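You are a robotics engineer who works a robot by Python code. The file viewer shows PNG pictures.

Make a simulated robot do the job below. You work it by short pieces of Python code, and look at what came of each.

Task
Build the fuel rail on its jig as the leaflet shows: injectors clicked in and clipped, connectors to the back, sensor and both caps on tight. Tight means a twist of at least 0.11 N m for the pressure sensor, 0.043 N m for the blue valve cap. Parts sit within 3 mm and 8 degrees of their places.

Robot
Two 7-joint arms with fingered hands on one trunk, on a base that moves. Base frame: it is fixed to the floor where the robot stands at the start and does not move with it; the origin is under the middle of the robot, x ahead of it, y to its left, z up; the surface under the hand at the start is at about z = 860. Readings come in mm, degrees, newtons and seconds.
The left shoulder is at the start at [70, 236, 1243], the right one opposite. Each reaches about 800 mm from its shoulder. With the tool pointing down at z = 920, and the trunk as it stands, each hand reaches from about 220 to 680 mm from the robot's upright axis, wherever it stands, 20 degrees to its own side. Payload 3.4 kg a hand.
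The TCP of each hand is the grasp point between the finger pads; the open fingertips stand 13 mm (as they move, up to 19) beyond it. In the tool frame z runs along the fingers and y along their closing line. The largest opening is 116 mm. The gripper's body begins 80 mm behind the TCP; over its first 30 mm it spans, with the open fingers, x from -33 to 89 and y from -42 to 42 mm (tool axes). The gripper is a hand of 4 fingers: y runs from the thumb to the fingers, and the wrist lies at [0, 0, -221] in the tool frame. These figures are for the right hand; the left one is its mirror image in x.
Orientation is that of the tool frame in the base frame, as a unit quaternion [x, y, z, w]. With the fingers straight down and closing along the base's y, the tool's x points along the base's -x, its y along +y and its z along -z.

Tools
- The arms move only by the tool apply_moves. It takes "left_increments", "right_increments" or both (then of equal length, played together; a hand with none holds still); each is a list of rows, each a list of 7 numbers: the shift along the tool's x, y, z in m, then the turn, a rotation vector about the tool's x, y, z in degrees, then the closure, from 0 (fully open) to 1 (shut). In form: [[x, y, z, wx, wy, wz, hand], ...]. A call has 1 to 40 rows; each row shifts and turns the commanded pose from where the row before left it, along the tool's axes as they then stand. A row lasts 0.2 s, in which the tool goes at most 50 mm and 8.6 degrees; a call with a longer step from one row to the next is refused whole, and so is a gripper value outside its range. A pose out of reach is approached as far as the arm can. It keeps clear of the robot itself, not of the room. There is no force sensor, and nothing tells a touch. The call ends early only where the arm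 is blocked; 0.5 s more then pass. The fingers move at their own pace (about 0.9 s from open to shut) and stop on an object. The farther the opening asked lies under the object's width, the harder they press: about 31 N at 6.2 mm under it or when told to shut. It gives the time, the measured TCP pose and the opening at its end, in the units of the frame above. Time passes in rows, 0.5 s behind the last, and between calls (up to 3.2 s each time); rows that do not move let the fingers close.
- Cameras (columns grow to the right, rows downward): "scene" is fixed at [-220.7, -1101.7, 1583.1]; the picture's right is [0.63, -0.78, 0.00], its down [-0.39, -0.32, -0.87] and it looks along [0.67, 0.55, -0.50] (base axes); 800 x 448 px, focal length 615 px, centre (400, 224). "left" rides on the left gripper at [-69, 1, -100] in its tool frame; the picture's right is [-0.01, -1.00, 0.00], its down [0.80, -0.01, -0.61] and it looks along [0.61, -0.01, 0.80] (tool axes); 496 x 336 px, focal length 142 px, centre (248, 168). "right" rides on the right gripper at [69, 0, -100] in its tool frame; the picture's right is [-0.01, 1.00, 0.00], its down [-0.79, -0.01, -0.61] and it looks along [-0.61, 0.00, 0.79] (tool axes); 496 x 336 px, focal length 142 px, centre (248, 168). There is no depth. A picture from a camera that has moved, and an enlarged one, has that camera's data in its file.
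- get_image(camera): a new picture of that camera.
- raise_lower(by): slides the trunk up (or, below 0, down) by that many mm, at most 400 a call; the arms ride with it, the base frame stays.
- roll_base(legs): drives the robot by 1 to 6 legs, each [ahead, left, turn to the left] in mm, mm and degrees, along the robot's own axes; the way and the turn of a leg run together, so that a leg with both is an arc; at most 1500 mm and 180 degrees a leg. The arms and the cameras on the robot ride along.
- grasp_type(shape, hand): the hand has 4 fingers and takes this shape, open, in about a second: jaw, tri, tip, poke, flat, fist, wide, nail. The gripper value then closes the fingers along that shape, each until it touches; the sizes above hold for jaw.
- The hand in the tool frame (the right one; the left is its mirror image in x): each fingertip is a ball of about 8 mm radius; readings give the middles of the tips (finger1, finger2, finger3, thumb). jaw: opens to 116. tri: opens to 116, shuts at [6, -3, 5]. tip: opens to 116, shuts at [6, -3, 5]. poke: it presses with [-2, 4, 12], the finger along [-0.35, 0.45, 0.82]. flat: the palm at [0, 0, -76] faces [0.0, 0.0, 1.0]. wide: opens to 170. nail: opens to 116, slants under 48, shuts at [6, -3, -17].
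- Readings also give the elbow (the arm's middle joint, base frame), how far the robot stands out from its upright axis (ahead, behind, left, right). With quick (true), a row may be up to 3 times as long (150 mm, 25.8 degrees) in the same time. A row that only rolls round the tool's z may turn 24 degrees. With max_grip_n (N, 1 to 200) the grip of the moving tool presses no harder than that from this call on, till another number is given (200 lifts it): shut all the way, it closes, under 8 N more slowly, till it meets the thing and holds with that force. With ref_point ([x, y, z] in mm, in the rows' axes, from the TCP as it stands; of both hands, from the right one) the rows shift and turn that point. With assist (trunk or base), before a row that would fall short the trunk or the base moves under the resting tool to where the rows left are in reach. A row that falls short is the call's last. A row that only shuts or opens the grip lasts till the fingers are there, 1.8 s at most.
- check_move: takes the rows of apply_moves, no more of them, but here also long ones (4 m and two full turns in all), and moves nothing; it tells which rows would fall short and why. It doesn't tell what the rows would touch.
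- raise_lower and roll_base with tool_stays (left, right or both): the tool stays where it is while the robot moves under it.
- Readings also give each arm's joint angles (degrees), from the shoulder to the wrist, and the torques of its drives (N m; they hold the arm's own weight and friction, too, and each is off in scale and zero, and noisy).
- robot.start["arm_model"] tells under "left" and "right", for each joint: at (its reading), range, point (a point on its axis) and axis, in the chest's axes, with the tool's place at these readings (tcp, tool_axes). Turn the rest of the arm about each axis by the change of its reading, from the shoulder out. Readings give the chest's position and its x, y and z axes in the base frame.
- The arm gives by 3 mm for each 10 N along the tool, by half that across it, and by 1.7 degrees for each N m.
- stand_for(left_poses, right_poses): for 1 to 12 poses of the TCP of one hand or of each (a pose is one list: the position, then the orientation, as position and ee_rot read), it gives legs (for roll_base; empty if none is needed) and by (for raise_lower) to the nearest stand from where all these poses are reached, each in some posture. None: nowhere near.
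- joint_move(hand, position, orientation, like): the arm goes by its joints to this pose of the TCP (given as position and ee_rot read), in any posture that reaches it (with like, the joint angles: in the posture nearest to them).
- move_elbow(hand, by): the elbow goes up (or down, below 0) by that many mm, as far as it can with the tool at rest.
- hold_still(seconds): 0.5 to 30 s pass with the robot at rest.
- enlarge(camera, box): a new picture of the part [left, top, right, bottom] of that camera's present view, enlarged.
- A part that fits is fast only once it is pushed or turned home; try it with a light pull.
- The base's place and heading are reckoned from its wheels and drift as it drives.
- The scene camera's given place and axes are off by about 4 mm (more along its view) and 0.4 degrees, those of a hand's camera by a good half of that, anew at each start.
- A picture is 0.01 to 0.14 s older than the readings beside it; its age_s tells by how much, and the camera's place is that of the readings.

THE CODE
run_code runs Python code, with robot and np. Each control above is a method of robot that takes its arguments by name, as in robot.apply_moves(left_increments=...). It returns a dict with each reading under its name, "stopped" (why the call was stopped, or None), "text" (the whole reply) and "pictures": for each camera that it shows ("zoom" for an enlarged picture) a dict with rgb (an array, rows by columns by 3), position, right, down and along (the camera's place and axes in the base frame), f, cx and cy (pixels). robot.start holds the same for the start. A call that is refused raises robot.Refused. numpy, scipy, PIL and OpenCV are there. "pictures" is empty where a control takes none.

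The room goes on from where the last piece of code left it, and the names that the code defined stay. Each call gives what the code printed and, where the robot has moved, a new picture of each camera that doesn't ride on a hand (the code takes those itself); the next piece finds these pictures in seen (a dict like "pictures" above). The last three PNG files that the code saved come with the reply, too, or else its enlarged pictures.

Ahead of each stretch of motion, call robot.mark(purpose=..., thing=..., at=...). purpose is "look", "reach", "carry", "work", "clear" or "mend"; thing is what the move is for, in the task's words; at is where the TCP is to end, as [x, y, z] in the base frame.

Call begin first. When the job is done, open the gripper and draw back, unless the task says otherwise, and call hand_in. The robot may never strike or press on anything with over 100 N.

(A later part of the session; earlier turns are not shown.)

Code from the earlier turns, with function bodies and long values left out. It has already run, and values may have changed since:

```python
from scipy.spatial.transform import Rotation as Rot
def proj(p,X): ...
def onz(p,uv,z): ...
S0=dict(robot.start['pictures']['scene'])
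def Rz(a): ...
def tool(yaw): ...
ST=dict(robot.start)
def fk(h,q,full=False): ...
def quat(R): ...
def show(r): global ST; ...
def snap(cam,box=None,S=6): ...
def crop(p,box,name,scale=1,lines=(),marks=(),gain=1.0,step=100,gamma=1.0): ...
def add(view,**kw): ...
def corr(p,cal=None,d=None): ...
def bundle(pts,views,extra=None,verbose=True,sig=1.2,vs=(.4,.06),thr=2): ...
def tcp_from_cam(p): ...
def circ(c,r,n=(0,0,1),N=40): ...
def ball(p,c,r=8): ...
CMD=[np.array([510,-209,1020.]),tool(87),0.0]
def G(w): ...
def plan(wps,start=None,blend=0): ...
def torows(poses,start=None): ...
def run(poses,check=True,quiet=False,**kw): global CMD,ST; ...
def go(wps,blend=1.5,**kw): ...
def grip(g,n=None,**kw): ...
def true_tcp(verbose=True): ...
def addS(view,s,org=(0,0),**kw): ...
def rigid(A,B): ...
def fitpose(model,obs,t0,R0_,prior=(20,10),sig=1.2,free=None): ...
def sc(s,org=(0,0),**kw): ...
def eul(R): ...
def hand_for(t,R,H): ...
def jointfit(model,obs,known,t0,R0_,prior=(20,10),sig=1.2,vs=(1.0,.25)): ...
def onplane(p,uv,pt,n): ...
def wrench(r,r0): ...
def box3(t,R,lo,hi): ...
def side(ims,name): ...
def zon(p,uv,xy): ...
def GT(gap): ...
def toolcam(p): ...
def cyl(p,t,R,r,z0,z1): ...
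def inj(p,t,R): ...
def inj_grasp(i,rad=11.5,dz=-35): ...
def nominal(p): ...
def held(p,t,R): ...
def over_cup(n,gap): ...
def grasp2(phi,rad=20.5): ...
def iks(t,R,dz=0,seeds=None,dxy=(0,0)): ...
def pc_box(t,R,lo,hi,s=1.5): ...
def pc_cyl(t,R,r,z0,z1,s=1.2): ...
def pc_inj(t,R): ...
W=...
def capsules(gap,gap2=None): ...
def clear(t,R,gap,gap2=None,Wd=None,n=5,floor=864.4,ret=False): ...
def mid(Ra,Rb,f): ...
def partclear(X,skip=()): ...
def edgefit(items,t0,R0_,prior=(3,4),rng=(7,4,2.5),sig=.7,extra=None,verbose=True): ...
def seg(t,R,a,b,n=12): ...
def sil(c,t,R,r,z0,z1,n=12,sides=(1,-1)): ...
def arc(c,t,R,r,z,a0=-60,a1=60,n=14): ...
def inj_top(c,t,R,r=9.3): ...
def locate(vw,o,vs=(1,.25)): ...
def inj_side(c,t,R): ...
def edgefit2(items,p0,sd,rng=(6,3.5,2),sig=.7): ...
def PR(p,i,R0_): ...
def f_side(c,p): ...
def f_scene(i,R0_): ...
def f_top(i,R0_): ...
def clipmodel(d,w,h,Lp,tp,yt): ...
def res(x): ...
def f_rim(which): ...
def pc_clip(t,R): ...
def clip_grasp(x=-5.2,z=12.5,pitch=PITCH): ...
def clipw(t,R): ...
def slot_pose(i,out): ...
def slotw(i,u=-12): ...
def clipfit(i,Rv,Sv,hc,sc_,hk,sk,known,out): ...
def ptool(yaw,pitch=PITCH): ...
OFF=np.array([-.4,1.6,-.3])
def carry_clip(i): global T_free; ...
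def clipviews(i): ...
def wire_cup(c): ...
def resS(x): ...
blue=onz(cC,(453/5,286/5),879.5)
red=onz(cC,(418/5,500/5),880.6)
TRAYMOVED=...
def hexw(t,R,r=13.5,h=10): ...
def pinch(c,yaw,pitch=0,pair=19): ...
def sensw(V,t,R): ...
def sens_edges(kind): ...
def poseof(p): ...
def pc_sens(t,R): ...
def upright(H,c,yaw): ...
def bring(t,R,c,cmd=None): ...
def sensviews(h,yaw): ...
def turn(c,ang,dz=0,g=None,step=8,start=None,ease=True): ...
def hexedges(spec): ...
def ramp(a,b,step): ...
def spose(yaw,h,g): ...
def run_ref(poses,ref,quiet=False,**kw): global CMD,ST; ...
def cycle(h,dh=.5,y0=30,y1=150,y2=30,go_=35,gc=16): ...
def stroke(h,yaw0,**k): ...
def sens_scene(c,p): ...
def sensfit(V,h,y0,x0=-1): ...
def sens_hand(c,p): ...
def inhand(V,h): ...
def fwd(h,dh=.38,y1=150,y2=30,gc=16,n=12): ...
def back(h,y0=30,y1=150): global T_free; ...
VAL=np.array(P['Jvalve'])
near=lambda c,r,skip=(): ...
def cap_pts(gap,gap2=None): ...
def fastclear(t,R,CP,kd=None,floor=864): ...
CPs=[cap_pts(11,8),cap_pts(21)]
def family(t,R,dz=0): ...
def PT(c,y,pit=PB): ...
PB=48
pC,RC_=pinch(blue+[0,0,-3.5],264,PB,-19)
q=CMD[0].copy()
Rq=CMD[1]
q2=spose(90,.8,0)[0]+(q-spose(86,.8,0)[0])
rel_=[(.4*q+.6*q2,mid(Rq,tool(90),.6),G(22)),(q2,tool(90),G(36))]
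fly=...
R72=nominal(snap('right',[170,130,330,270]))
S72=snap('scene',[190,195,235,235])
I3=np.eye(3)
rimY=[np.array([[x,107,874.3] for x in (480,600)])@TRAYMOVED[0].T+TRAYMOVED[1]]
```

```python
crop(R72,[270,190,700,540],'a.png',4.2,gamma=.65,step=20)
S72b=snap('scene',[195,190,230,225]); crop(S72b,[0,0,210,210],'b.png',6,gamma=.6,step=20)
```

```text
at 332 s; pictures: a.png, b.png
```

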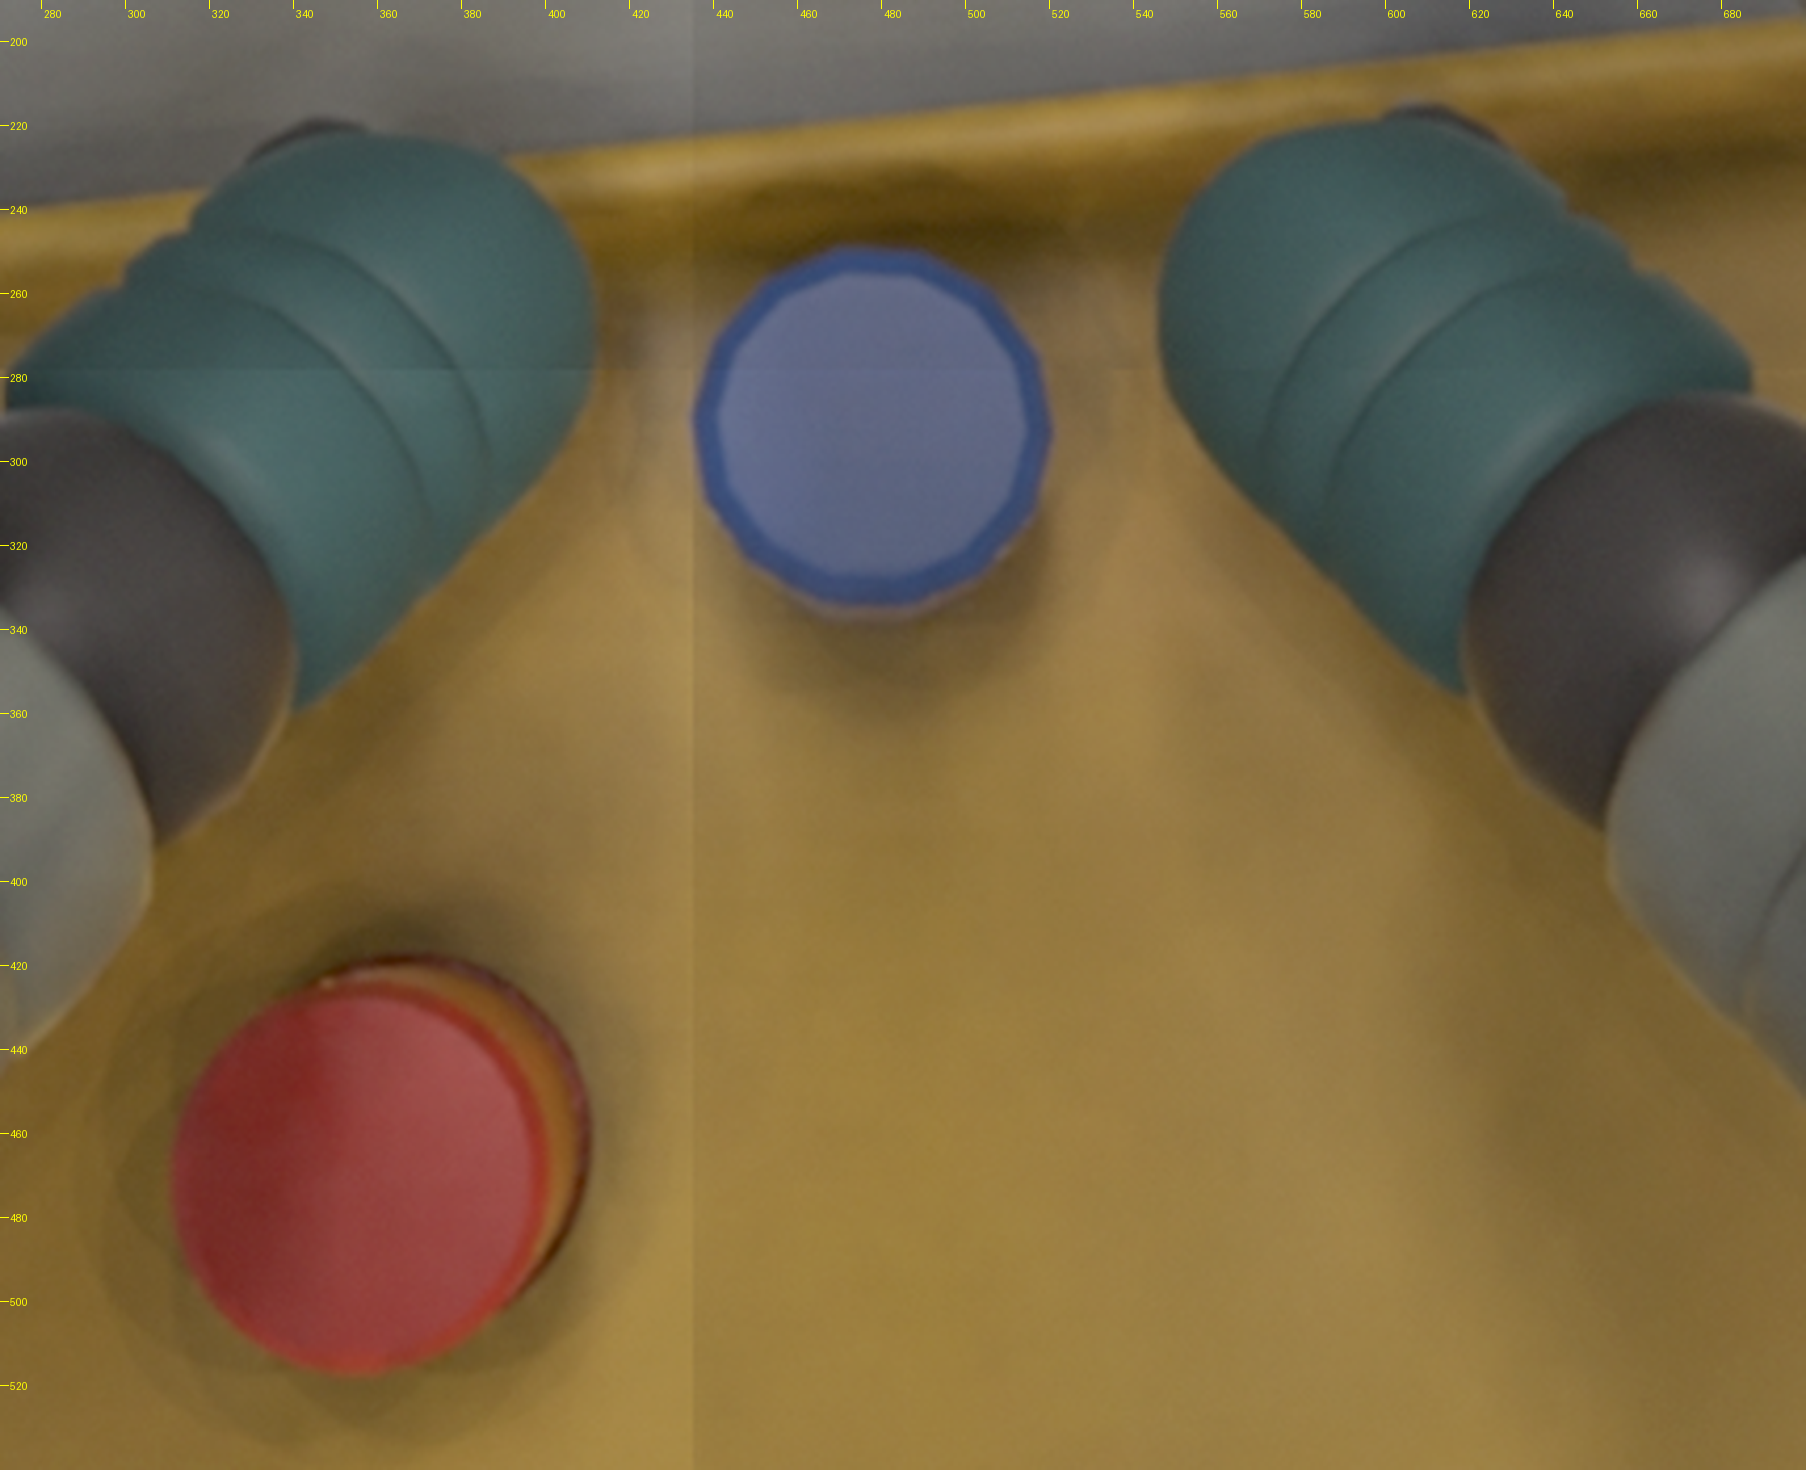

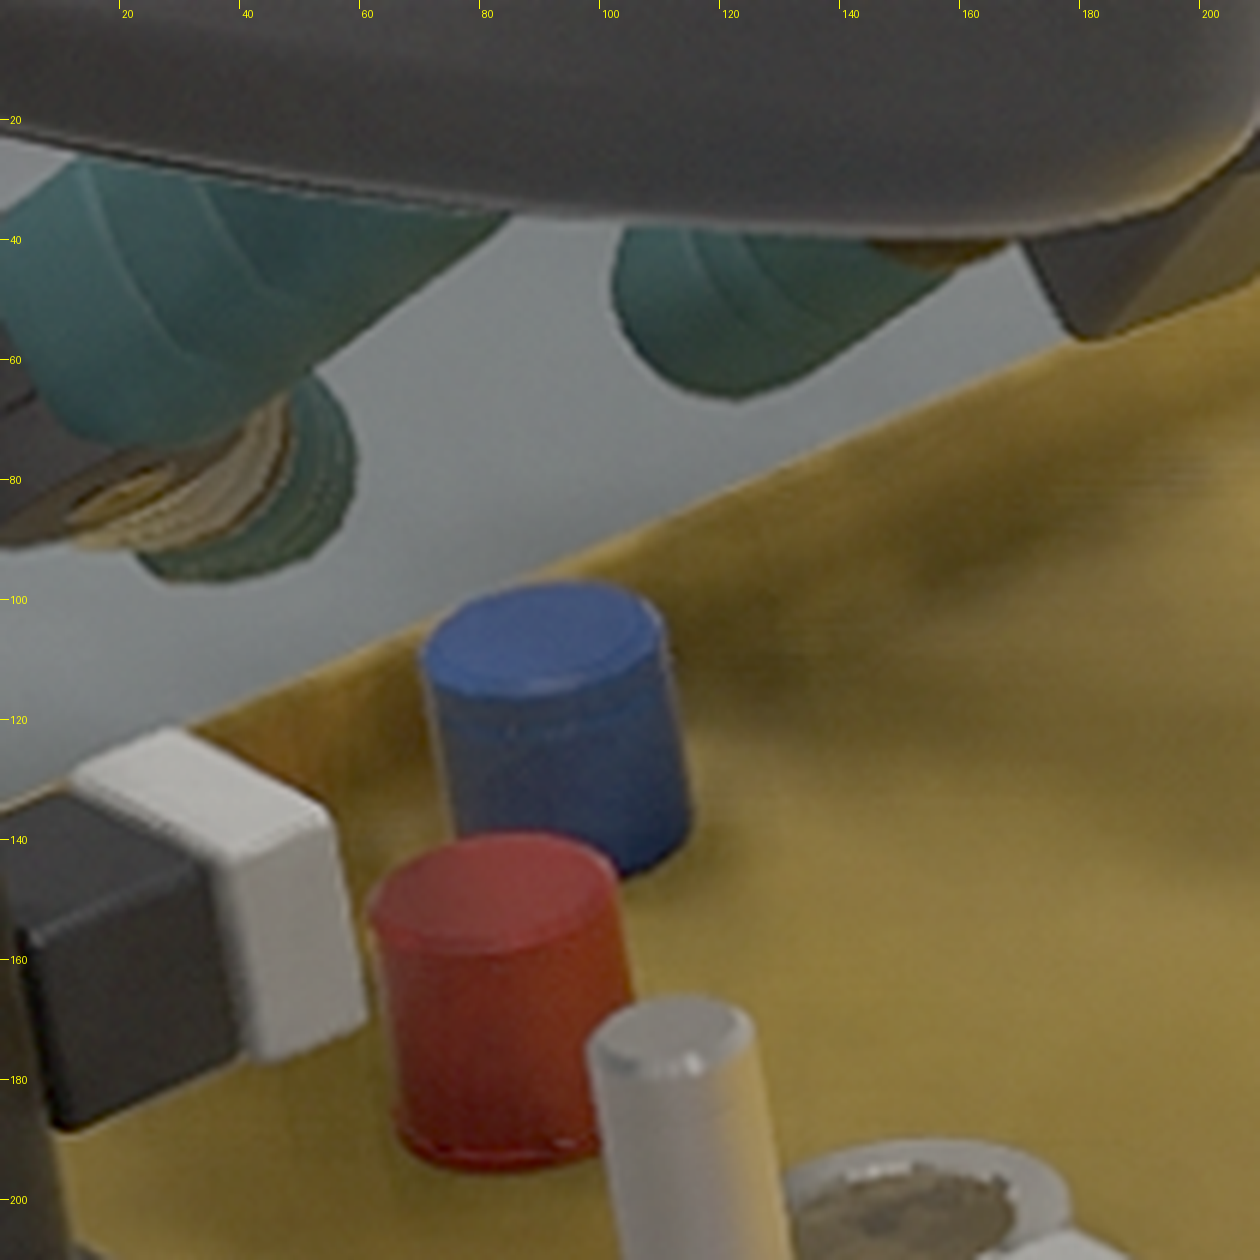

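```python
V=dict(R72); V.pop('d',None)
T_=lambda x,y:(270+x/4.2,190+y/4.2)
tp,tR=tcp_from_cam(V); c=corr(V)
bs=[tp+tR@[-19,s_*18.3,4.5] for s_ in (1,-1)]
sB=corr(S72b)
print('balls hand px',[proj(c,b) for b in bs],'scene px',[proj(sB,b)*6 for b in bs])
# height of the balls from the scene picture (far ball: bottom at 401, left at 611; near ball: bottom 584, right 358)
rpx=8*sB['f']/np.linalg.norm(bs[0]-sB['position'])*6; print('r px',rpx)
b_=onz(c,T_(873,426),879.5); r_=onz(c,T_(360,1178),880.6); o1=onz(c,T_(510,157),873.5); o2=onz(c,T_(1400,62),873.5); f1_=onz(c,T_(650,280),864.4); i1=onz(c,T_(640,205),873.5)
print('blue',b_,b_-blue,'dia',np.linalg.norm(onz(c,T_(694,421),878.8)-onz(c,T_(1052,431),878.8)),'red',r_,r_-red,'rim out',o1,o2,'foot',f1_,'inner',i1)
print(tp-CMD[0])
side([crop(V,[270,190,700,540],None,2.2,gamma=.65,step=20,lines=[circ(b,8,c['position']-b) for b in bs]),crop(S72b,[0,0,210,210],None,4.4,gamma=.6,step=20,lines=[circ(b,8,sB['position']-b) for b in bs])],'a.png')
```

```text
balls hand px [array([592.05, 263.11]), array([364.95, 264.58])] scene px [array([744.46, 301.55]), array([250.71, 481.37])]
r px 114.20670972704575
blue [504.98  73.   879.5 ] [-0.5  -2.52  0.  ] dia 15.564642770417356 red [480.37  44.17 880.6 ] [-0.64 -1.89  0.  ] rim out [489.99  87.71 873.5 ] [530.9   87.61 873.5 ] foot [495.39  82.79 864.4 ] inner [495.66  84.84 873.5 ]
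[-0.6   1.35 -0.39]
at 332 s; pictures: a.png
```

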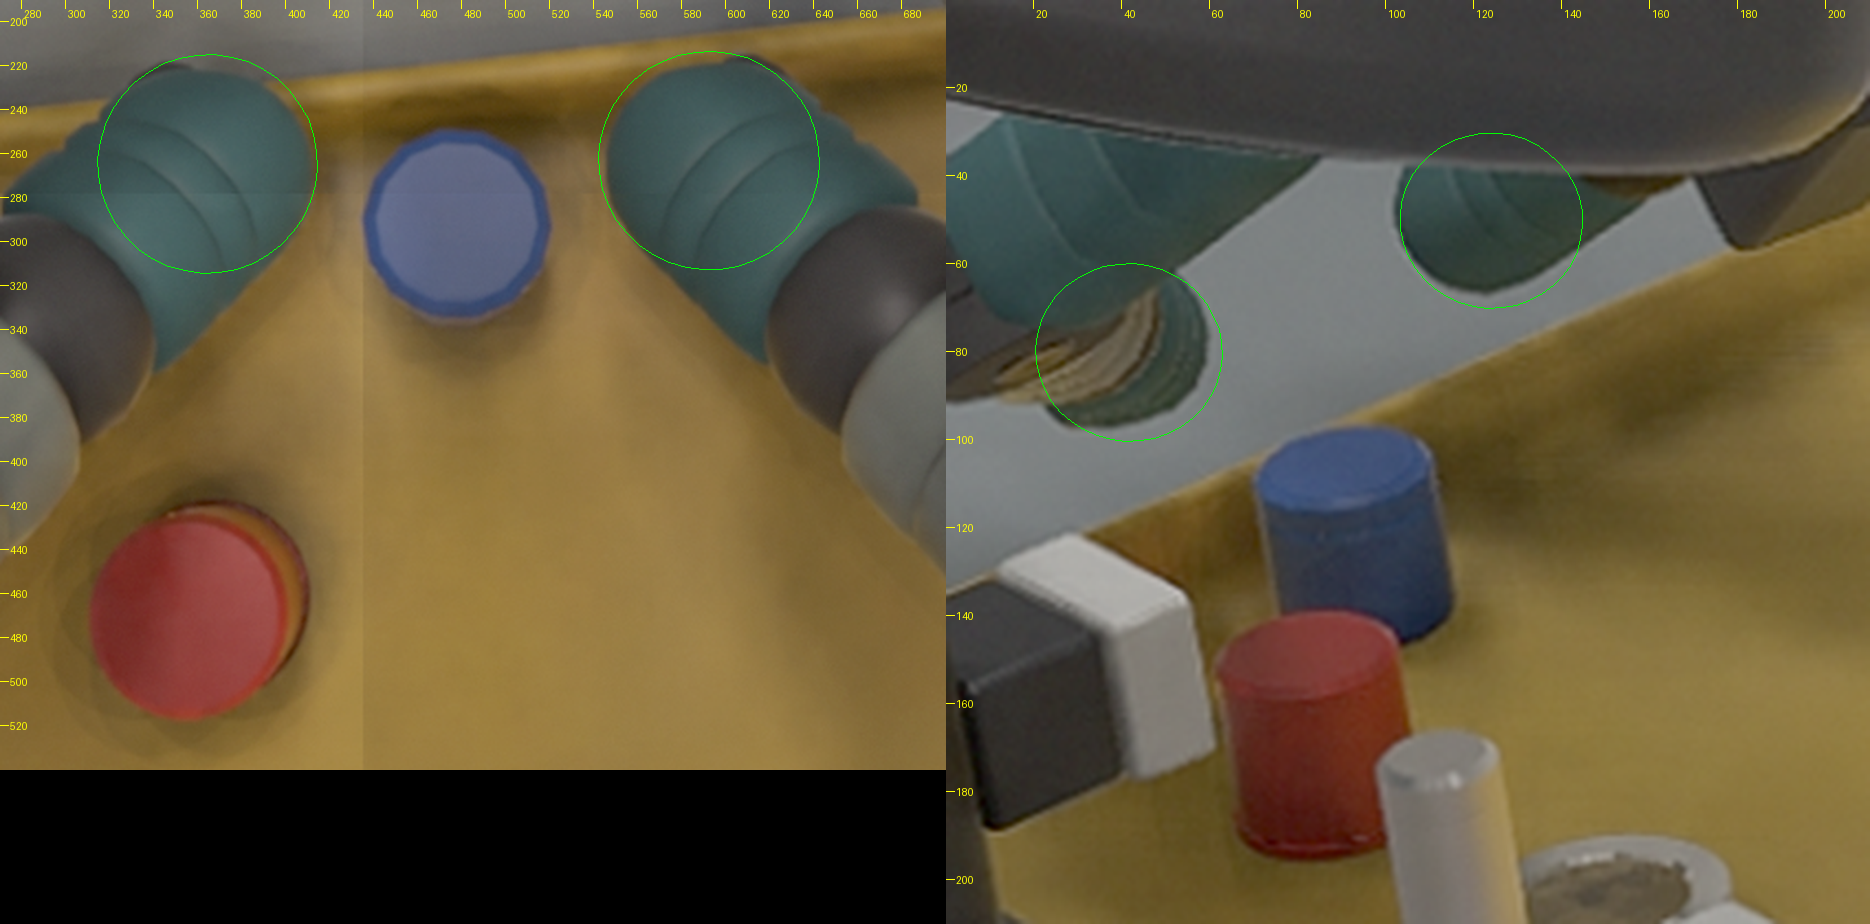

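```python
Wl={'red':pc_cyl(r_,I3,7.9,-16,0,.7),'rim':pc_box(np.array([470,84.7,864.4]),I3,(0,0,0),(80,3,9.9),.7),'rings':W['rings']+[0,-2,0]}
for dz in (-3,-3.5,-4):
  for y in (261,263,265,267,269):
    t_,R_=pinch(b_+[0,0,dz],y,PB,-19); print(dz,y,clear(t_,R_,20.5,Wd=Wl,n=3),clear(t_,R_,8,12.5,Wd=Wl,n=2))
```

```text
-3 261 [(0.6, 'f3tip', 'rim'), (3.7, 'f2tip', 'floor'), (3.7, 'f3tip', 'floor')] [(1.2, 'f3tip', 'rim'), (3.7, 'f2tip', 'floor')]
-3 263 [(1.3, 'f3tip', 'rim'), (3.7, 'f2tip', 'floor'), (3.7, 'f3tip', 'floor')] [(1.7, 'f3tip', 'rim'), (3.3, 'f3mid', 'red')]
-3 265 [(1.9, 'f3tip', 'rim'), (3.0, 'f3mid', 'red'), (3.7, 'f2tip', 'floor')] [(2.2, 'f3tip', 'rim'), (2.6, 'f3mid', 'red')]
-3 267 [(2.3, 'f3mid', 'red'), (2.5, 'f3tip', 'rim'), (3.7, 'f2tip', 'floor')] [(2.0, 'f3mid', 'red'), (2.7, 'f3tip', 'rim')]
-3 269 [(1.6, 'f3mid', 'red'), (3.0, 'f3tip', 'red'), (3.1, 'f3tip', 'rim')] [(1.5, 'f3mid', 'red'), (3.0, 'f3tip', 'red')]
-3.5 261 [(0.5, 'f3tip', 'rim'), (3.2, 'f2tip', 'floor'), (3.2, 'f3tip', 'floor')] [(1.2, 'f3tip', 'rim'), (3.2, 'f2tip', 'floor')]
-3.5 263 [(1.2, 'f3tip', 'rim'), (3.2, 'f2tip', 'floor'), (3.2, 'f3tip', 'floor')] [(1.6, 'f3tip', 'rim'), (2.9, 'f3mid', 'red')]
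-3.5 265 [(1.8, 'f3tip', 'rim'), (2.7, 'f3mid', 'red'), (3.2, 'f2tip', 'floor')] [(2.1, 'f3tip', 'rim'), (2.3, 'f3mid', 'red')]
-3.5 267 [(1.9, 'f3mid', 'red'), (2.4, 'f3tip', 'rim'), (3.2, 'f2tip', 'floor')] [(1.6, 'f3mid', 'red'), (2.6, 'f3tip', 'rim')]
-3.5 269 [(1.2, 'f3mid', 'red'), (2.7, 'f3tip', 'red'), (3.0, 'f3tip', 'rim')] [(1.1, 'f3mid', 'red'), (2.6, 'f3tip', 'red')]
-4 261 [(0.5, 'f3tip', 'rim'), (2.7, 'f2tip', 'floor'), (2.7, 'f3tip', 'floor')] [(1.1, 'f3tip', 'rim'), (2.7, 'f2tip', 'floor')]
-4 263 [(1.1, 'f3tip', 'rim'), (2.7, 'f2tip', 'floor'), (2.7, 'f3tip', 'floor')] [(1.6, 'f3tip', 'rim'), (2.6, 'f3mid', 'red')]
-4 265 [(1.7, 'f3tip', 'rim'), (2.4, 'f3mid', 'red'), (2.7, 'f2tip', 'floor')] [(1.9, 'f3mid', 'red'), (2.1, 'f3tip', 'rim')]
-4 267 [(1.6, 'f3mid', 'red'), (2.3, 'f3tip', 'rim'), (2.7, 'f2tip', 'floor')] [(1.3, 'f3mid', 'red'), (2.6, 'f3tip', 'rim')]
-4 269 [(0.8, 'f3mid', 'red'), (2.3, 'f3tip', 'red'), (2.7, 'f2tip', 'floor')] [(0.7, 'f3mid', 'red'), (2.2, 'f3tip', 'red')]
at 332 s; pictures: none, as the robot has not moved
```

```python
OFFL=tp-CMD[0]
pC,RC_=pinch(b_+[0,0,-3.6],265,PB,-19)
go([(pC-OFFL+[0,0,9],RC_,G(20.5),7),(pC-OFFL,RC_,G(20.5),3)],blend=1)
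R73=nominal(snap('right',[170,130,330,270])); S73=snap('scene',[195,195,230,225])
side([crop(R73,[270,170,700,540],None,2.4,gamma=.65,step=20),crop(S73,[0,0,210,180],None,4.2,gamma=.6,step=20)],'a.png')
```

```text
stopped None; time 333.2; right_position [505.7, 81.4, 894.5]; right_grip_width 20.2; right_joint angles [66.6, 45.0, -94.6, 90.7, -61.4, 36.5, -155.4]; right_joint torques [10.68, 0.66, 4.18, 1.61, 0.32, -0.41, -0.09]; right_fingertips [[18.7, 18.9, 4.3], [-19.2, 18.1, 5.4], [-19.5, -18.6, 3.9], [18.4, -18.2, 3.9]]; yaw/tilt [-93.46  -3.59  48.12]
at 333 s; pictures: scene, a.png
```

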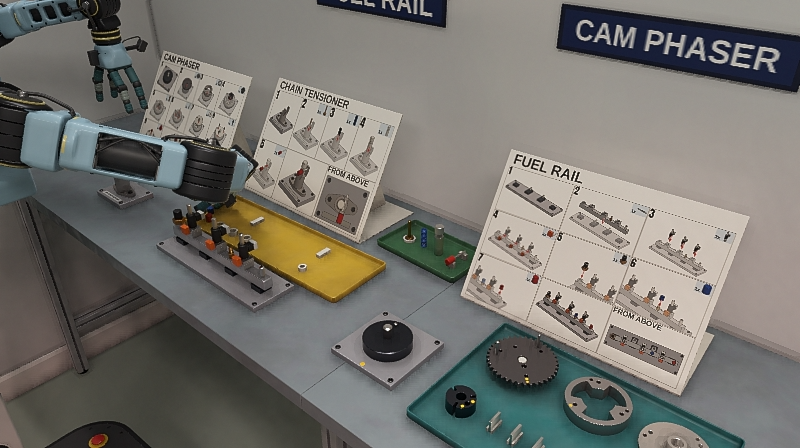

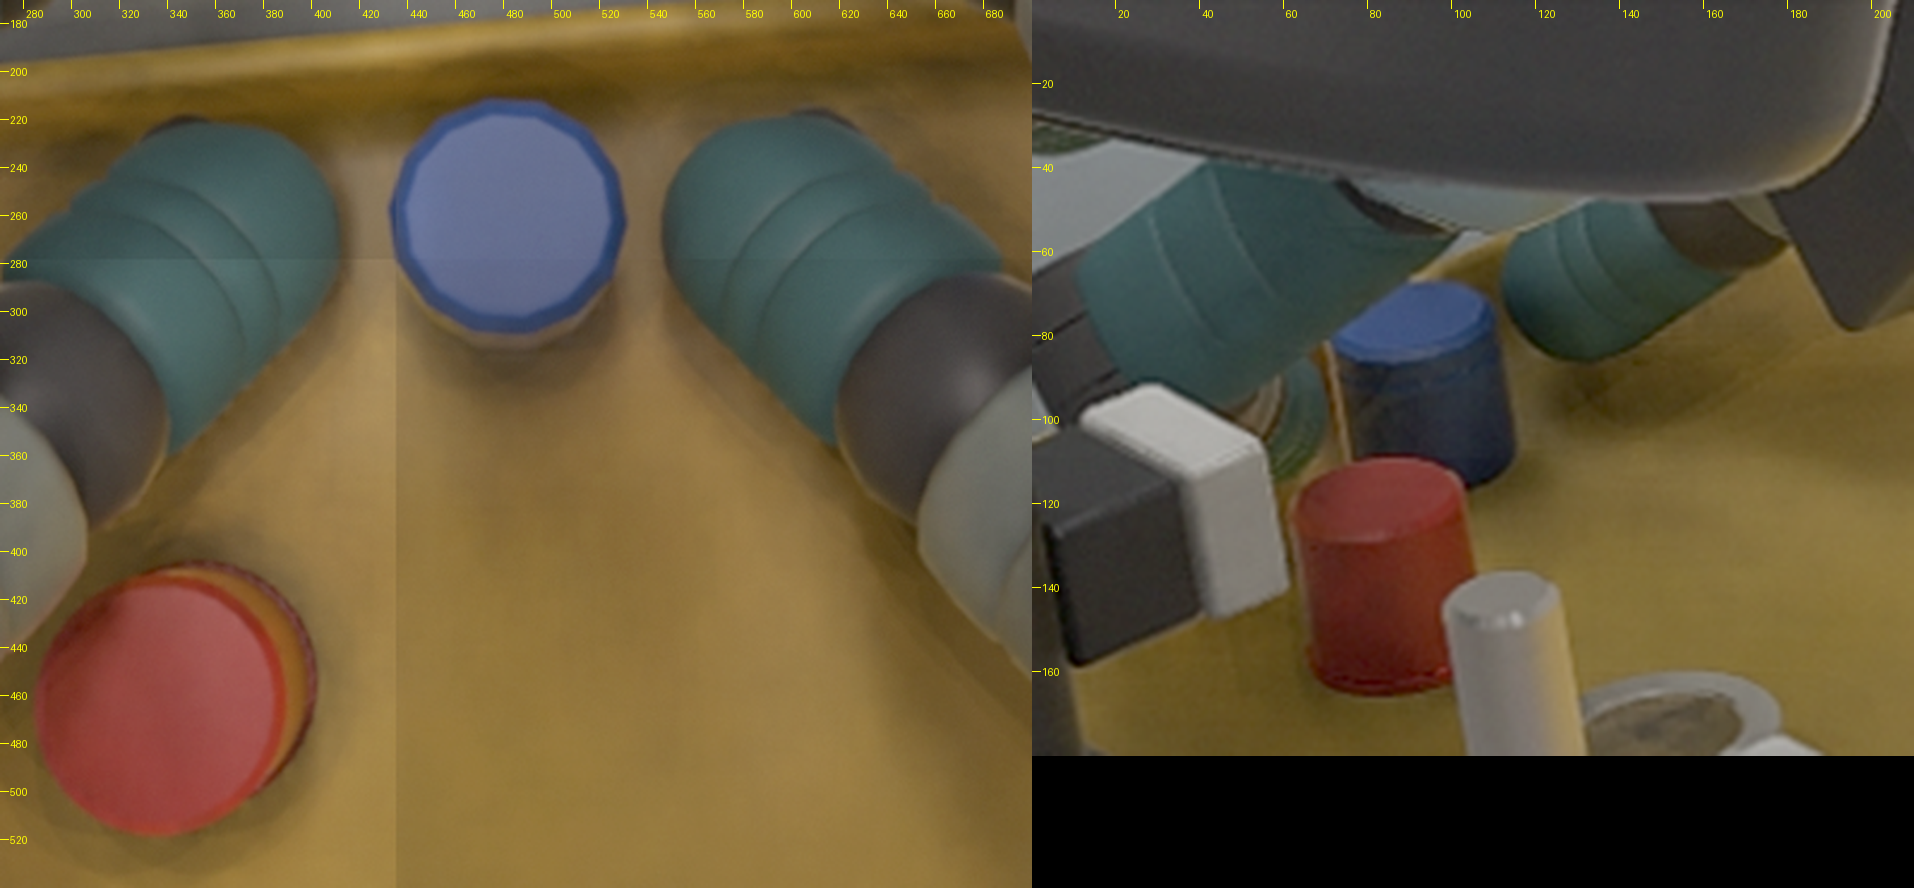

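```python
q=CMD[0]+[.4,.35,-.3]
run([(q,RC_,G(20.5))],quiet=True)
run([(q,RC_,G(6))]*3,check=False,max_grip_n=5)
robot.mark(purpose='carry',thing='blue valve cap',at=list(pinch(np.r_[VAL[:2],937],88,PB,-19)[0]))
go([(q+[0,0,10],RC_,None,5),(q+[0,0,32],RC_,None,11)],blend=1)
R74=nominal(snap('right',[200,140,300,230])); S74=snap('scene',[195,185,230,225])
side([crop(R74,[160,90,440,330],None,3.6,gamma=.65,step=20),crop(S74,[0,0,210,240],None,4.2,gamma=.6,step=20)],'a.png')
```

```text
stopped None; time 335.0; right_position [504.7, 82.4, 892.9]; right_grip_width 8.6; right_joint angles [66.5, 44.8, -94.6, 90.4, -61.4, 36.5, -155.4]; right_joint torques [11.11, 0.94, 4.17, 1.91, 0.36, -0.33, -0.09]; right_fingertips [[18.7, 6.3, 2.3], [-18.8, 13.9, 5.6], [-18.8, -13.7, 4.6], [18.6, -7.6, 3.4]]; yaw/tilt [-93.39  -3.55  48.09]
stopped None; time 336.5; right_position [505.3, 82.8, 924.1]; right_grip_width 7.9; right_joint angles [72.1, 46.9, -96.6, 94.7, -61.0, 37.2, -151.2]; right_joint torques [11.56, 1.13, 4.19, 1.48, 0.43, -0.3, -0.12]; right_fingertips [[18.7, 6.3, 2.3], [-18.6, 12.1, 5.8], [-18.8, -13.7, 4.6], [18.6, -7.6, 3.4]]; yaw/tilt [-93.39  -3.55  48.09]
at 337 s; pictures: scene, a.png
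```

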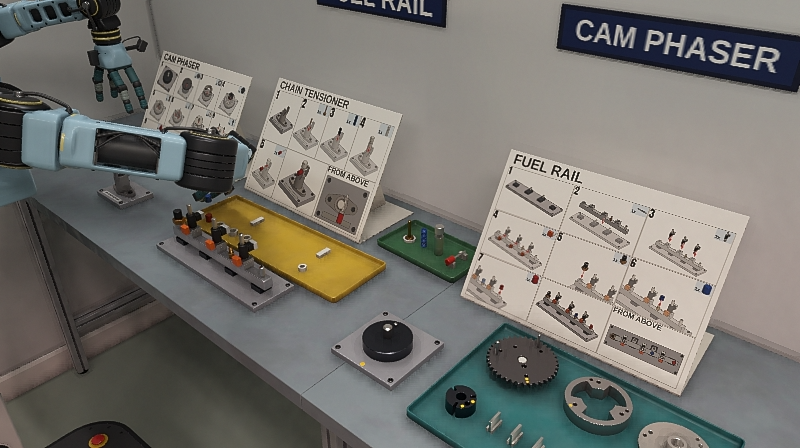

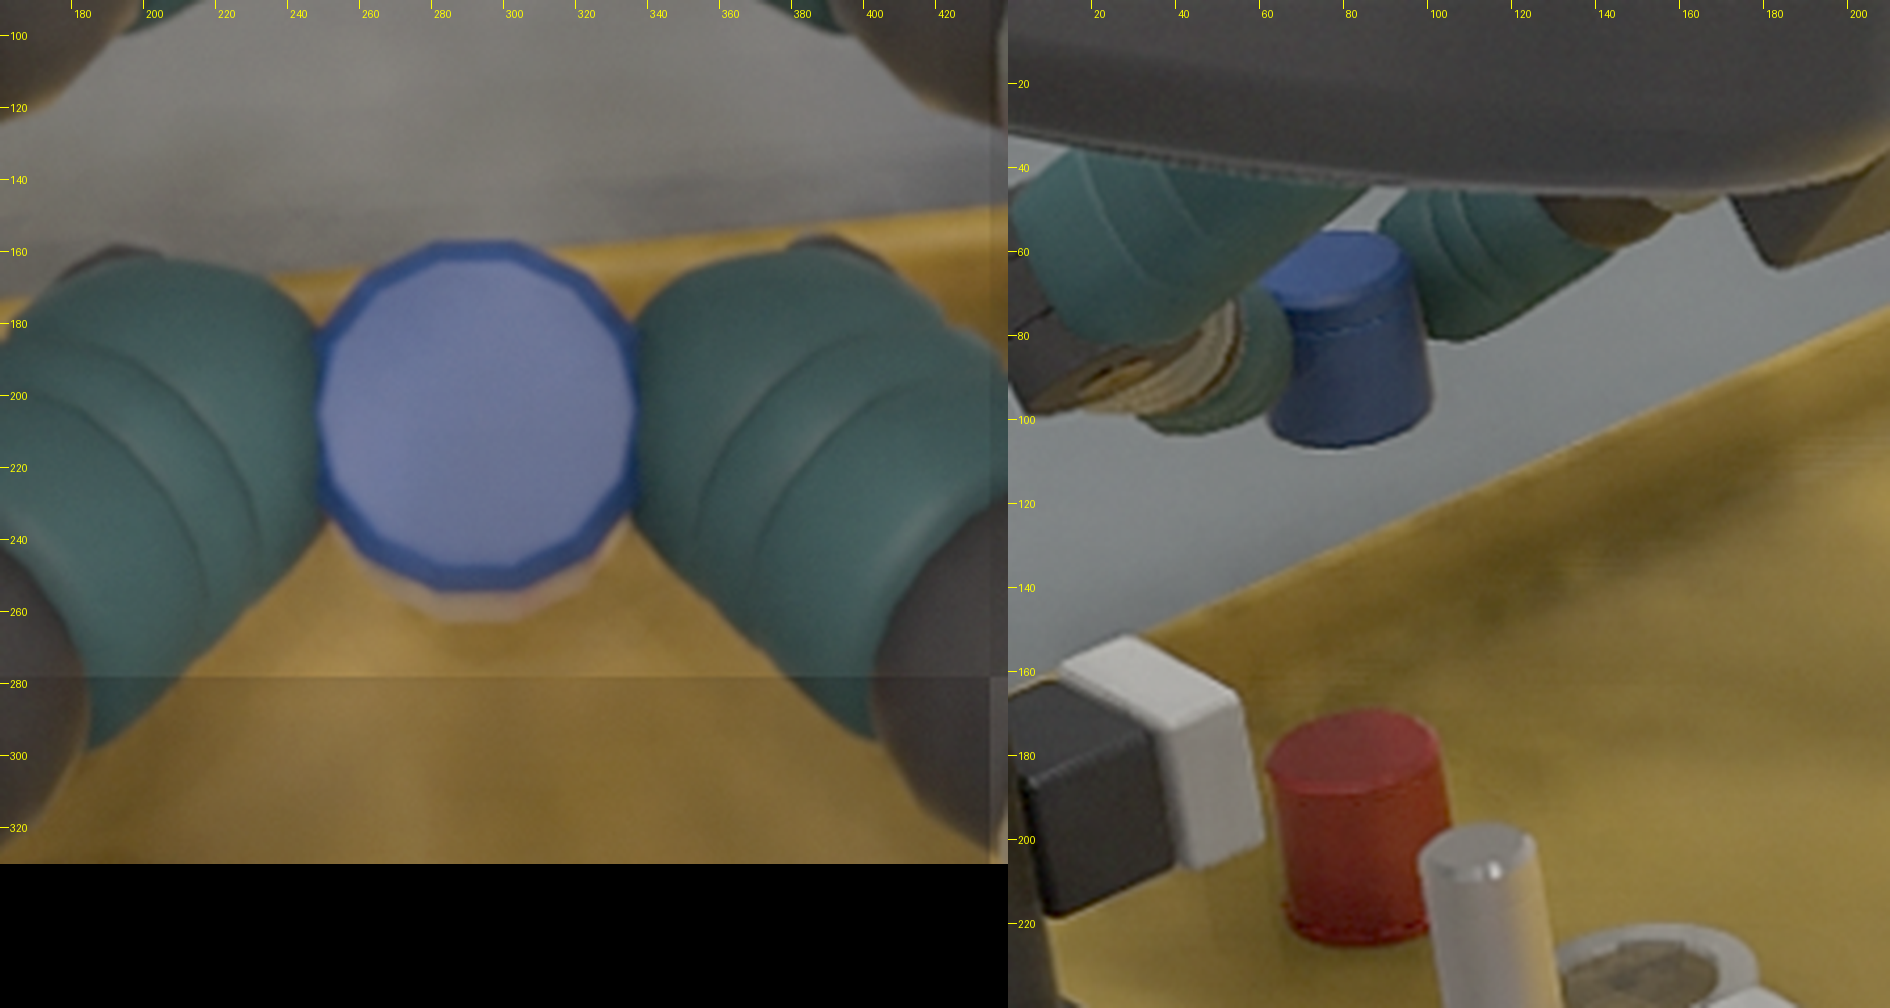

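```python
def cap_hand(c,p,r=7.7,L=15):
    t,R=p[:3],Rot.from_rotvec(np.radians([p[3],p[4],0])).as_matrix()
    return [arc(c,t,R,r,-.8,135,225),arc(c,t,R,r,-.8,-35,35),arc(c,t,R,r-1,0,0,345,24),arc(c,t,R,r,-L,-35,35)]
def cap_scene(c,p,r=7.75,L=15,top=(110,200)):
    t,R=p[:3],Rot.from_rotvec(np.radians([p[3],p[4],0])).as_matrix()
    return sil(c,t,R,r,-L+1,-9,sides=(1,))+[arc(c,t,R,r,-L,-70,70),arc(c,t,R,r-.6,-.2,*top)]
V=dict(R74); V['d']=np.r_[0,2.0,0,0,0,0]
p0_=np.r_[blue+[0,0,32],0,0]
pf,e=edgefit2([(V,cap_hand),(S74,cap_scene)],p0_,[1.5,1.5,1,3,3],rng=(8,4,2)); print(pf,e)
def pose5(p): return p[:3].copy(),Rot.from_rotvec(np.radians([p[3],p[4],0])).as_matrix()
H,(tp,tR)=held(V,*pose5(pf)); print(H[0],H[1][:,2])
side([crop(V,[200,130,380,290],None,5,gamma=.65,step=20,lines=cap_hand(corr(V),pf)),crop(S74,[30,30,130,130],None,8,gamma=.6,step=20,lines=cap_scene(corr(S74),pf))],'a.png')
W.pop('blue',None)
def capR(yaw): return Rz(yaw-265)@RC_
def capT(c,yaw): R=capR(yaw); return np.array(c,float)-R@H[0]-OFF,R
hv=np.r_[VAL[:2],929.9+15+22]
wp=[(*capT([503,55,975],258),None,22,8.3),(*capT([492,-10,1012],215),None,25,8.3),(*capT([465,-95,1022],170),None,25,8.3),(*capT([420,-160,1022],122),None,25,8.3),(*capT(hv+[0,0,50],89),None,22,8.3),(*capT(hv,88),None,11)]
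ps=plan(wp,blend=2); print(len(ps),[clear(a+OFF,b,6,10,n=1)[0] for a,b,c in ps])
print([partclear(pc_cyl(a+OFF+b@H[0],I3,7.75,-15,0)) for a,b,c in ps][::3])
print(robot.check_move(right_increments=torows(ps))['text'])
```

```text
resid [0.0, -0.2, 0.1, -0.1]
  resid [0.6, -0.1, -0.3]
[504.68  74.71 912.15   4.59   0.15] [0.05 0.04 0.12 0.25 0.29]
[-15.99  -1.01   0.63] [ 0.69  0.01 -0.72]
30 [(30.9, 'f3tip', 'red'), (42.7, 'f3tip', 'red'), (61.7, 'f3tip', 'red'), (70.6, 'f3knuckle', 'sensor'), (73.8, 'f3knuckle', 'sensor'), (75.7, 'f3knuckle', 'sensor'), (77.5, 'f3prox', 'inj1'), (78.0, 'f3prox', 'inj1'), (78.7, 'f3prox', 'inj1'), (77.1, 'f3knuckle', 'inj1'), (73.5, 'f3knuckle', 'inj1'), (71.2, 'f3knuckle', 'inj1'), (70.4, 'f3knuckle', 'inj1'), (69.6, 'f2knuckle', 'inj2'), (63.3, 'f2knuckle', 'inj2'), (58.2, 'f2knuckle', 'inj2'), (53.5, 'f2mid', 'inj2'), (48.6, 'f2mid', 'inj2'), (45.5, 'f2mid', 'inj2'), (43.9, 'f2tip', 'inj2'), (42.0, 'f2tip', 'inj2'), (40.3, 'f2tip', 'inj2'), (40.9, 'f2tip', 'inj2'), (42.8, 'f2tip', 'inj2'), (40.5, 'f2tip', 'inj3'), (33.8, 'f3mid', 'inj2'), (27.9, 'thtip', 'inj3'), (18.7, 'thtip', 'inj3'), (13.1, 'thtip', 'inj3'), (11.4, 'thtip', 'inj3')]
[(29.4, 'red'), (76.0, 'red'), (100.4, 'inj1'), (85.6, 'inj1'), (77.1, 'inj1'), (70.0, 'inj2'), (48.6, 'inj2'), (37.0, 'inj2'), (36.0, 'inj2'), (28.7, 'inj3')]
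right hand would fall short: row 15 (row 15: joint 4 at its end (1 is at the shoulder); short by 17.0 mm and 8.0 degrees; another posture of the arm reaches the last pose; with assist the robot looks for a place from which the rows are in reach)
right fingertips at the last pose, as now bent (base frame): [[368.0, -208.0, 993.0], [363.0, -185.0, 963.0], [389.0, -185.0, 963.0], [382.0, -209.0, 992.0]]
at 337 s; pictures: scene, a.png
```

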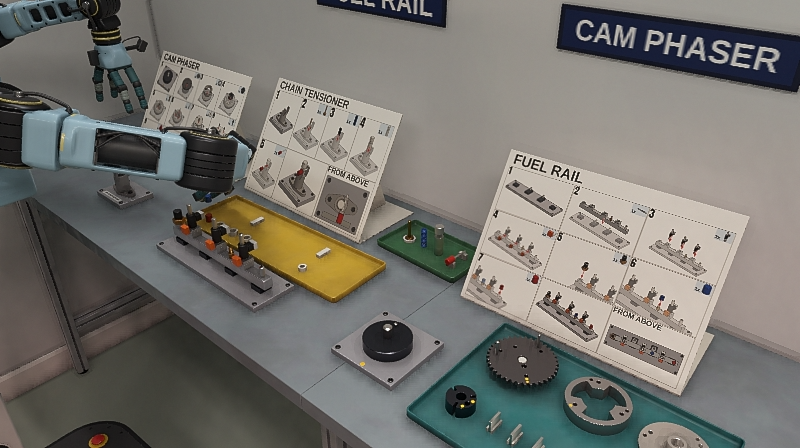

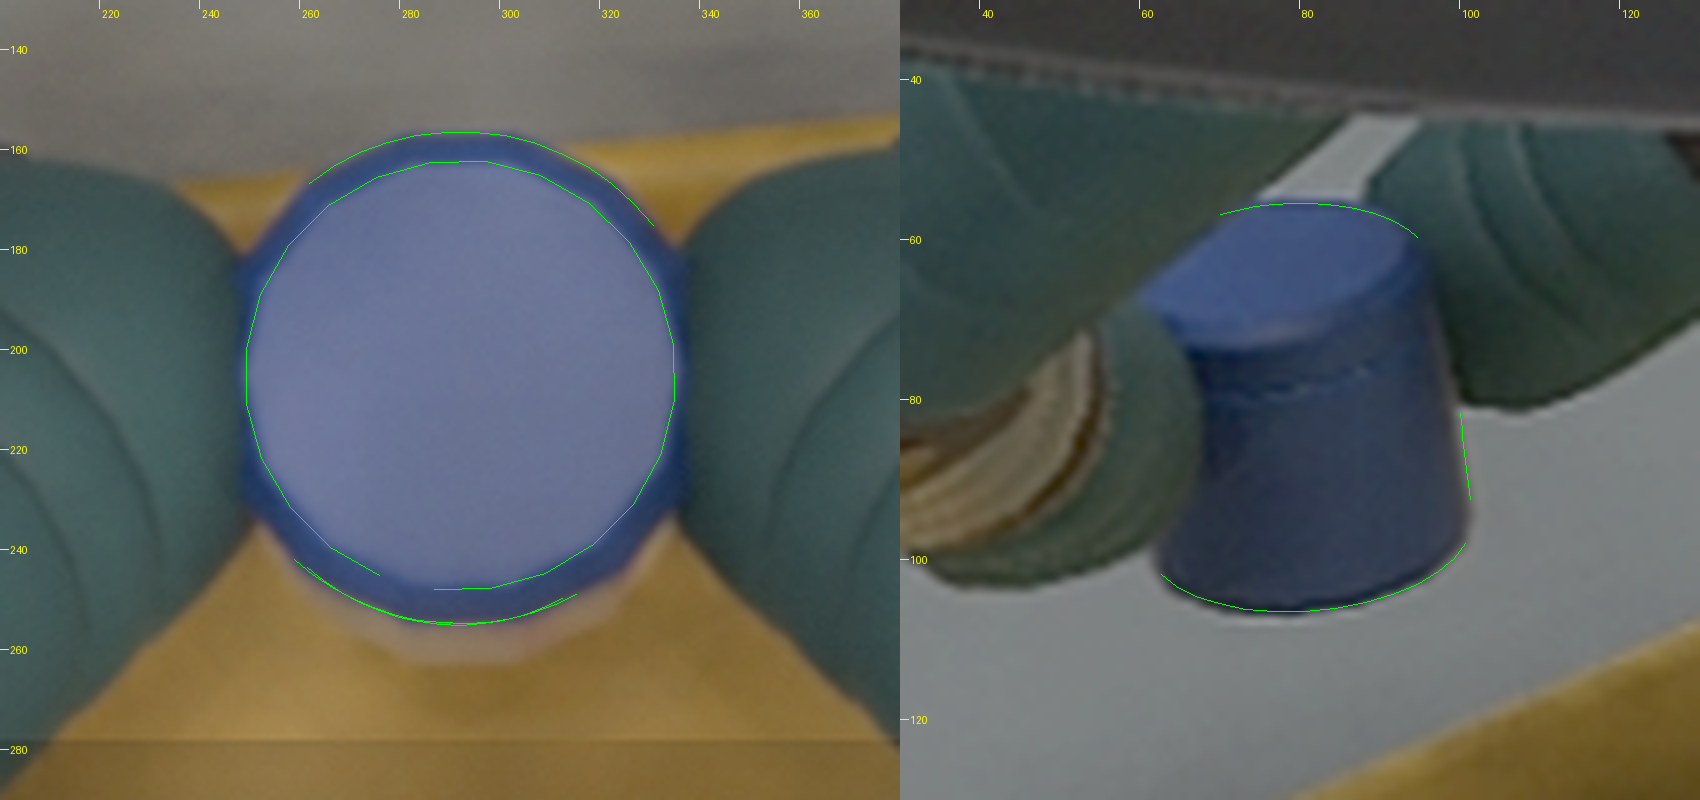

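```python
def pinT(c,yaw,pit): t,R=pinch(c,yaw,pit,-19); return t-OFF,R
H=(np.array([-16.3,-.9,1.2]),RC_.T)
hv=np.r_[VAL[:2],929.9+15+22]
wp=[(*pinT([503,55,975],258,45),None,22,8.3),(*pinT([492,-10,1012],215,27),None,25,8.3),(*pinT([465,-90,1022],170,20),None,25,8.3),(*pinT([420,-155,1022],122,30),None,25,8.3),(*capT(hv+[0,0,50],89),None,22,8.3),(*capT(hv,88),None,11)]
ps=plan(wp,blend=2); print(len(ps),[clear(a+OFF,b,6,10,n=1)[0][0] for a,b,c in ps])
print(min(partclear(pc_cyl(a+OFF+b@H[0],b@H[1],7.75,-15,0)) for a,b,c in ps))
print(robot.check_move(right_increments=torows(ps+[(*capT(hv-[0,0,28],88),1),(*capT(hv-[0,0,28],72),1)]))['text'])
```

```text
32 [30.8, 42.3, 61.0, 73.0, 79.5, 83.9, 89.2, 93.2, 96.0, 93.7, 89.3, 85.1, 83.2, 82.8, 83.0, 81.7, 72.8, 63.3, 55.5, 49.8, 46.3, 43.6, 41.1, 40.0, 41.3, 43.0, 40.3, 33.5, 27.8, 19.0, 13.6, 11.9]
(21.7, 'valve')
every row is in reach
right fingertips at the last pose, as now bent (base frame): [[362.0, -205.0, 966.0], [363.0, -181.0, 935.0], [388.0, -188.0, 936.0], [375.0, -209.0, 964.0]]
at 337 s; pictures: scene
```

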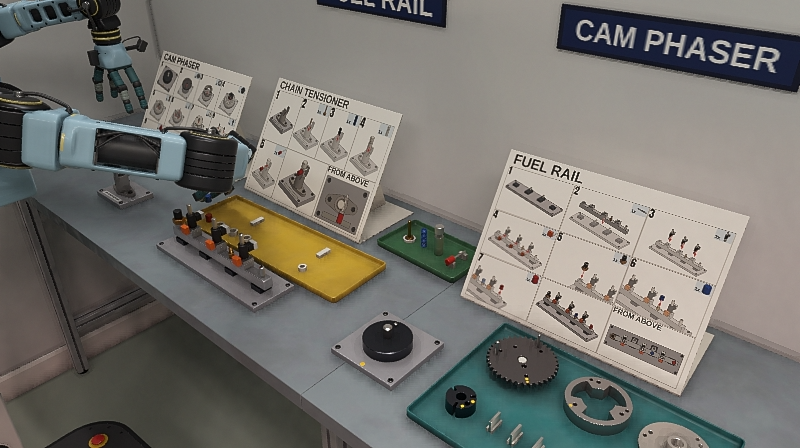

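```python
wp[-1]=(*capT(hv+[0,0,18],88),None,11); ps=plan(wp,blend=2)
run(ps); print(np.array(ST['right_position'])-CMD[0])
def valviews(up=25):
    Rv=nominal(snap('right',[200,140,300,230])); c=proj(corr(S0),VAL); Sv=snap('scene',[int(c[0])-22,int(c[1])-32,int(c[0])+22,int(c[1])+14]); return Rv,Sv
R75,S75=valviews()
tc_=hv+[0,0,18]
side([crop(R75,[130,60,470,420],None,2.8,gamma=.65,step=50,lines=cyl(R75,VAL,I3,4.3,-11,0)),crop(S75,[0,0,264,276],None,3.7,gamma=.6,step=20,lines=cyl(S75,VAL,I3,4.3,-11,0)+cyl(S75,tc_,I3,7.75,-15,0))],'a.png')
```

```text
stopped None; time 343.0; right_position [374.5, -194.4, 997.4]; right_grip_width 7.6; right_joint angles [106.8, 46.0, -127.2, 126.4, -103.4, 110.7, 80.3]; right_joint torques [9.0, -0.55, 2.75, 0.54, -0.24, 0.54, -0.11]; right_fingertips [[18.1, 11.3, 3.0], [-18.8, 12.3, 4.2], [-19.2, -12.3, 4.5], [17.9, -11.6, 4.2]]; yaw/tilt [ 88.84   1.58 -48.22]
[-1.39  0.09 -0.72]
at 343 s; pictures: scene, a.png
```

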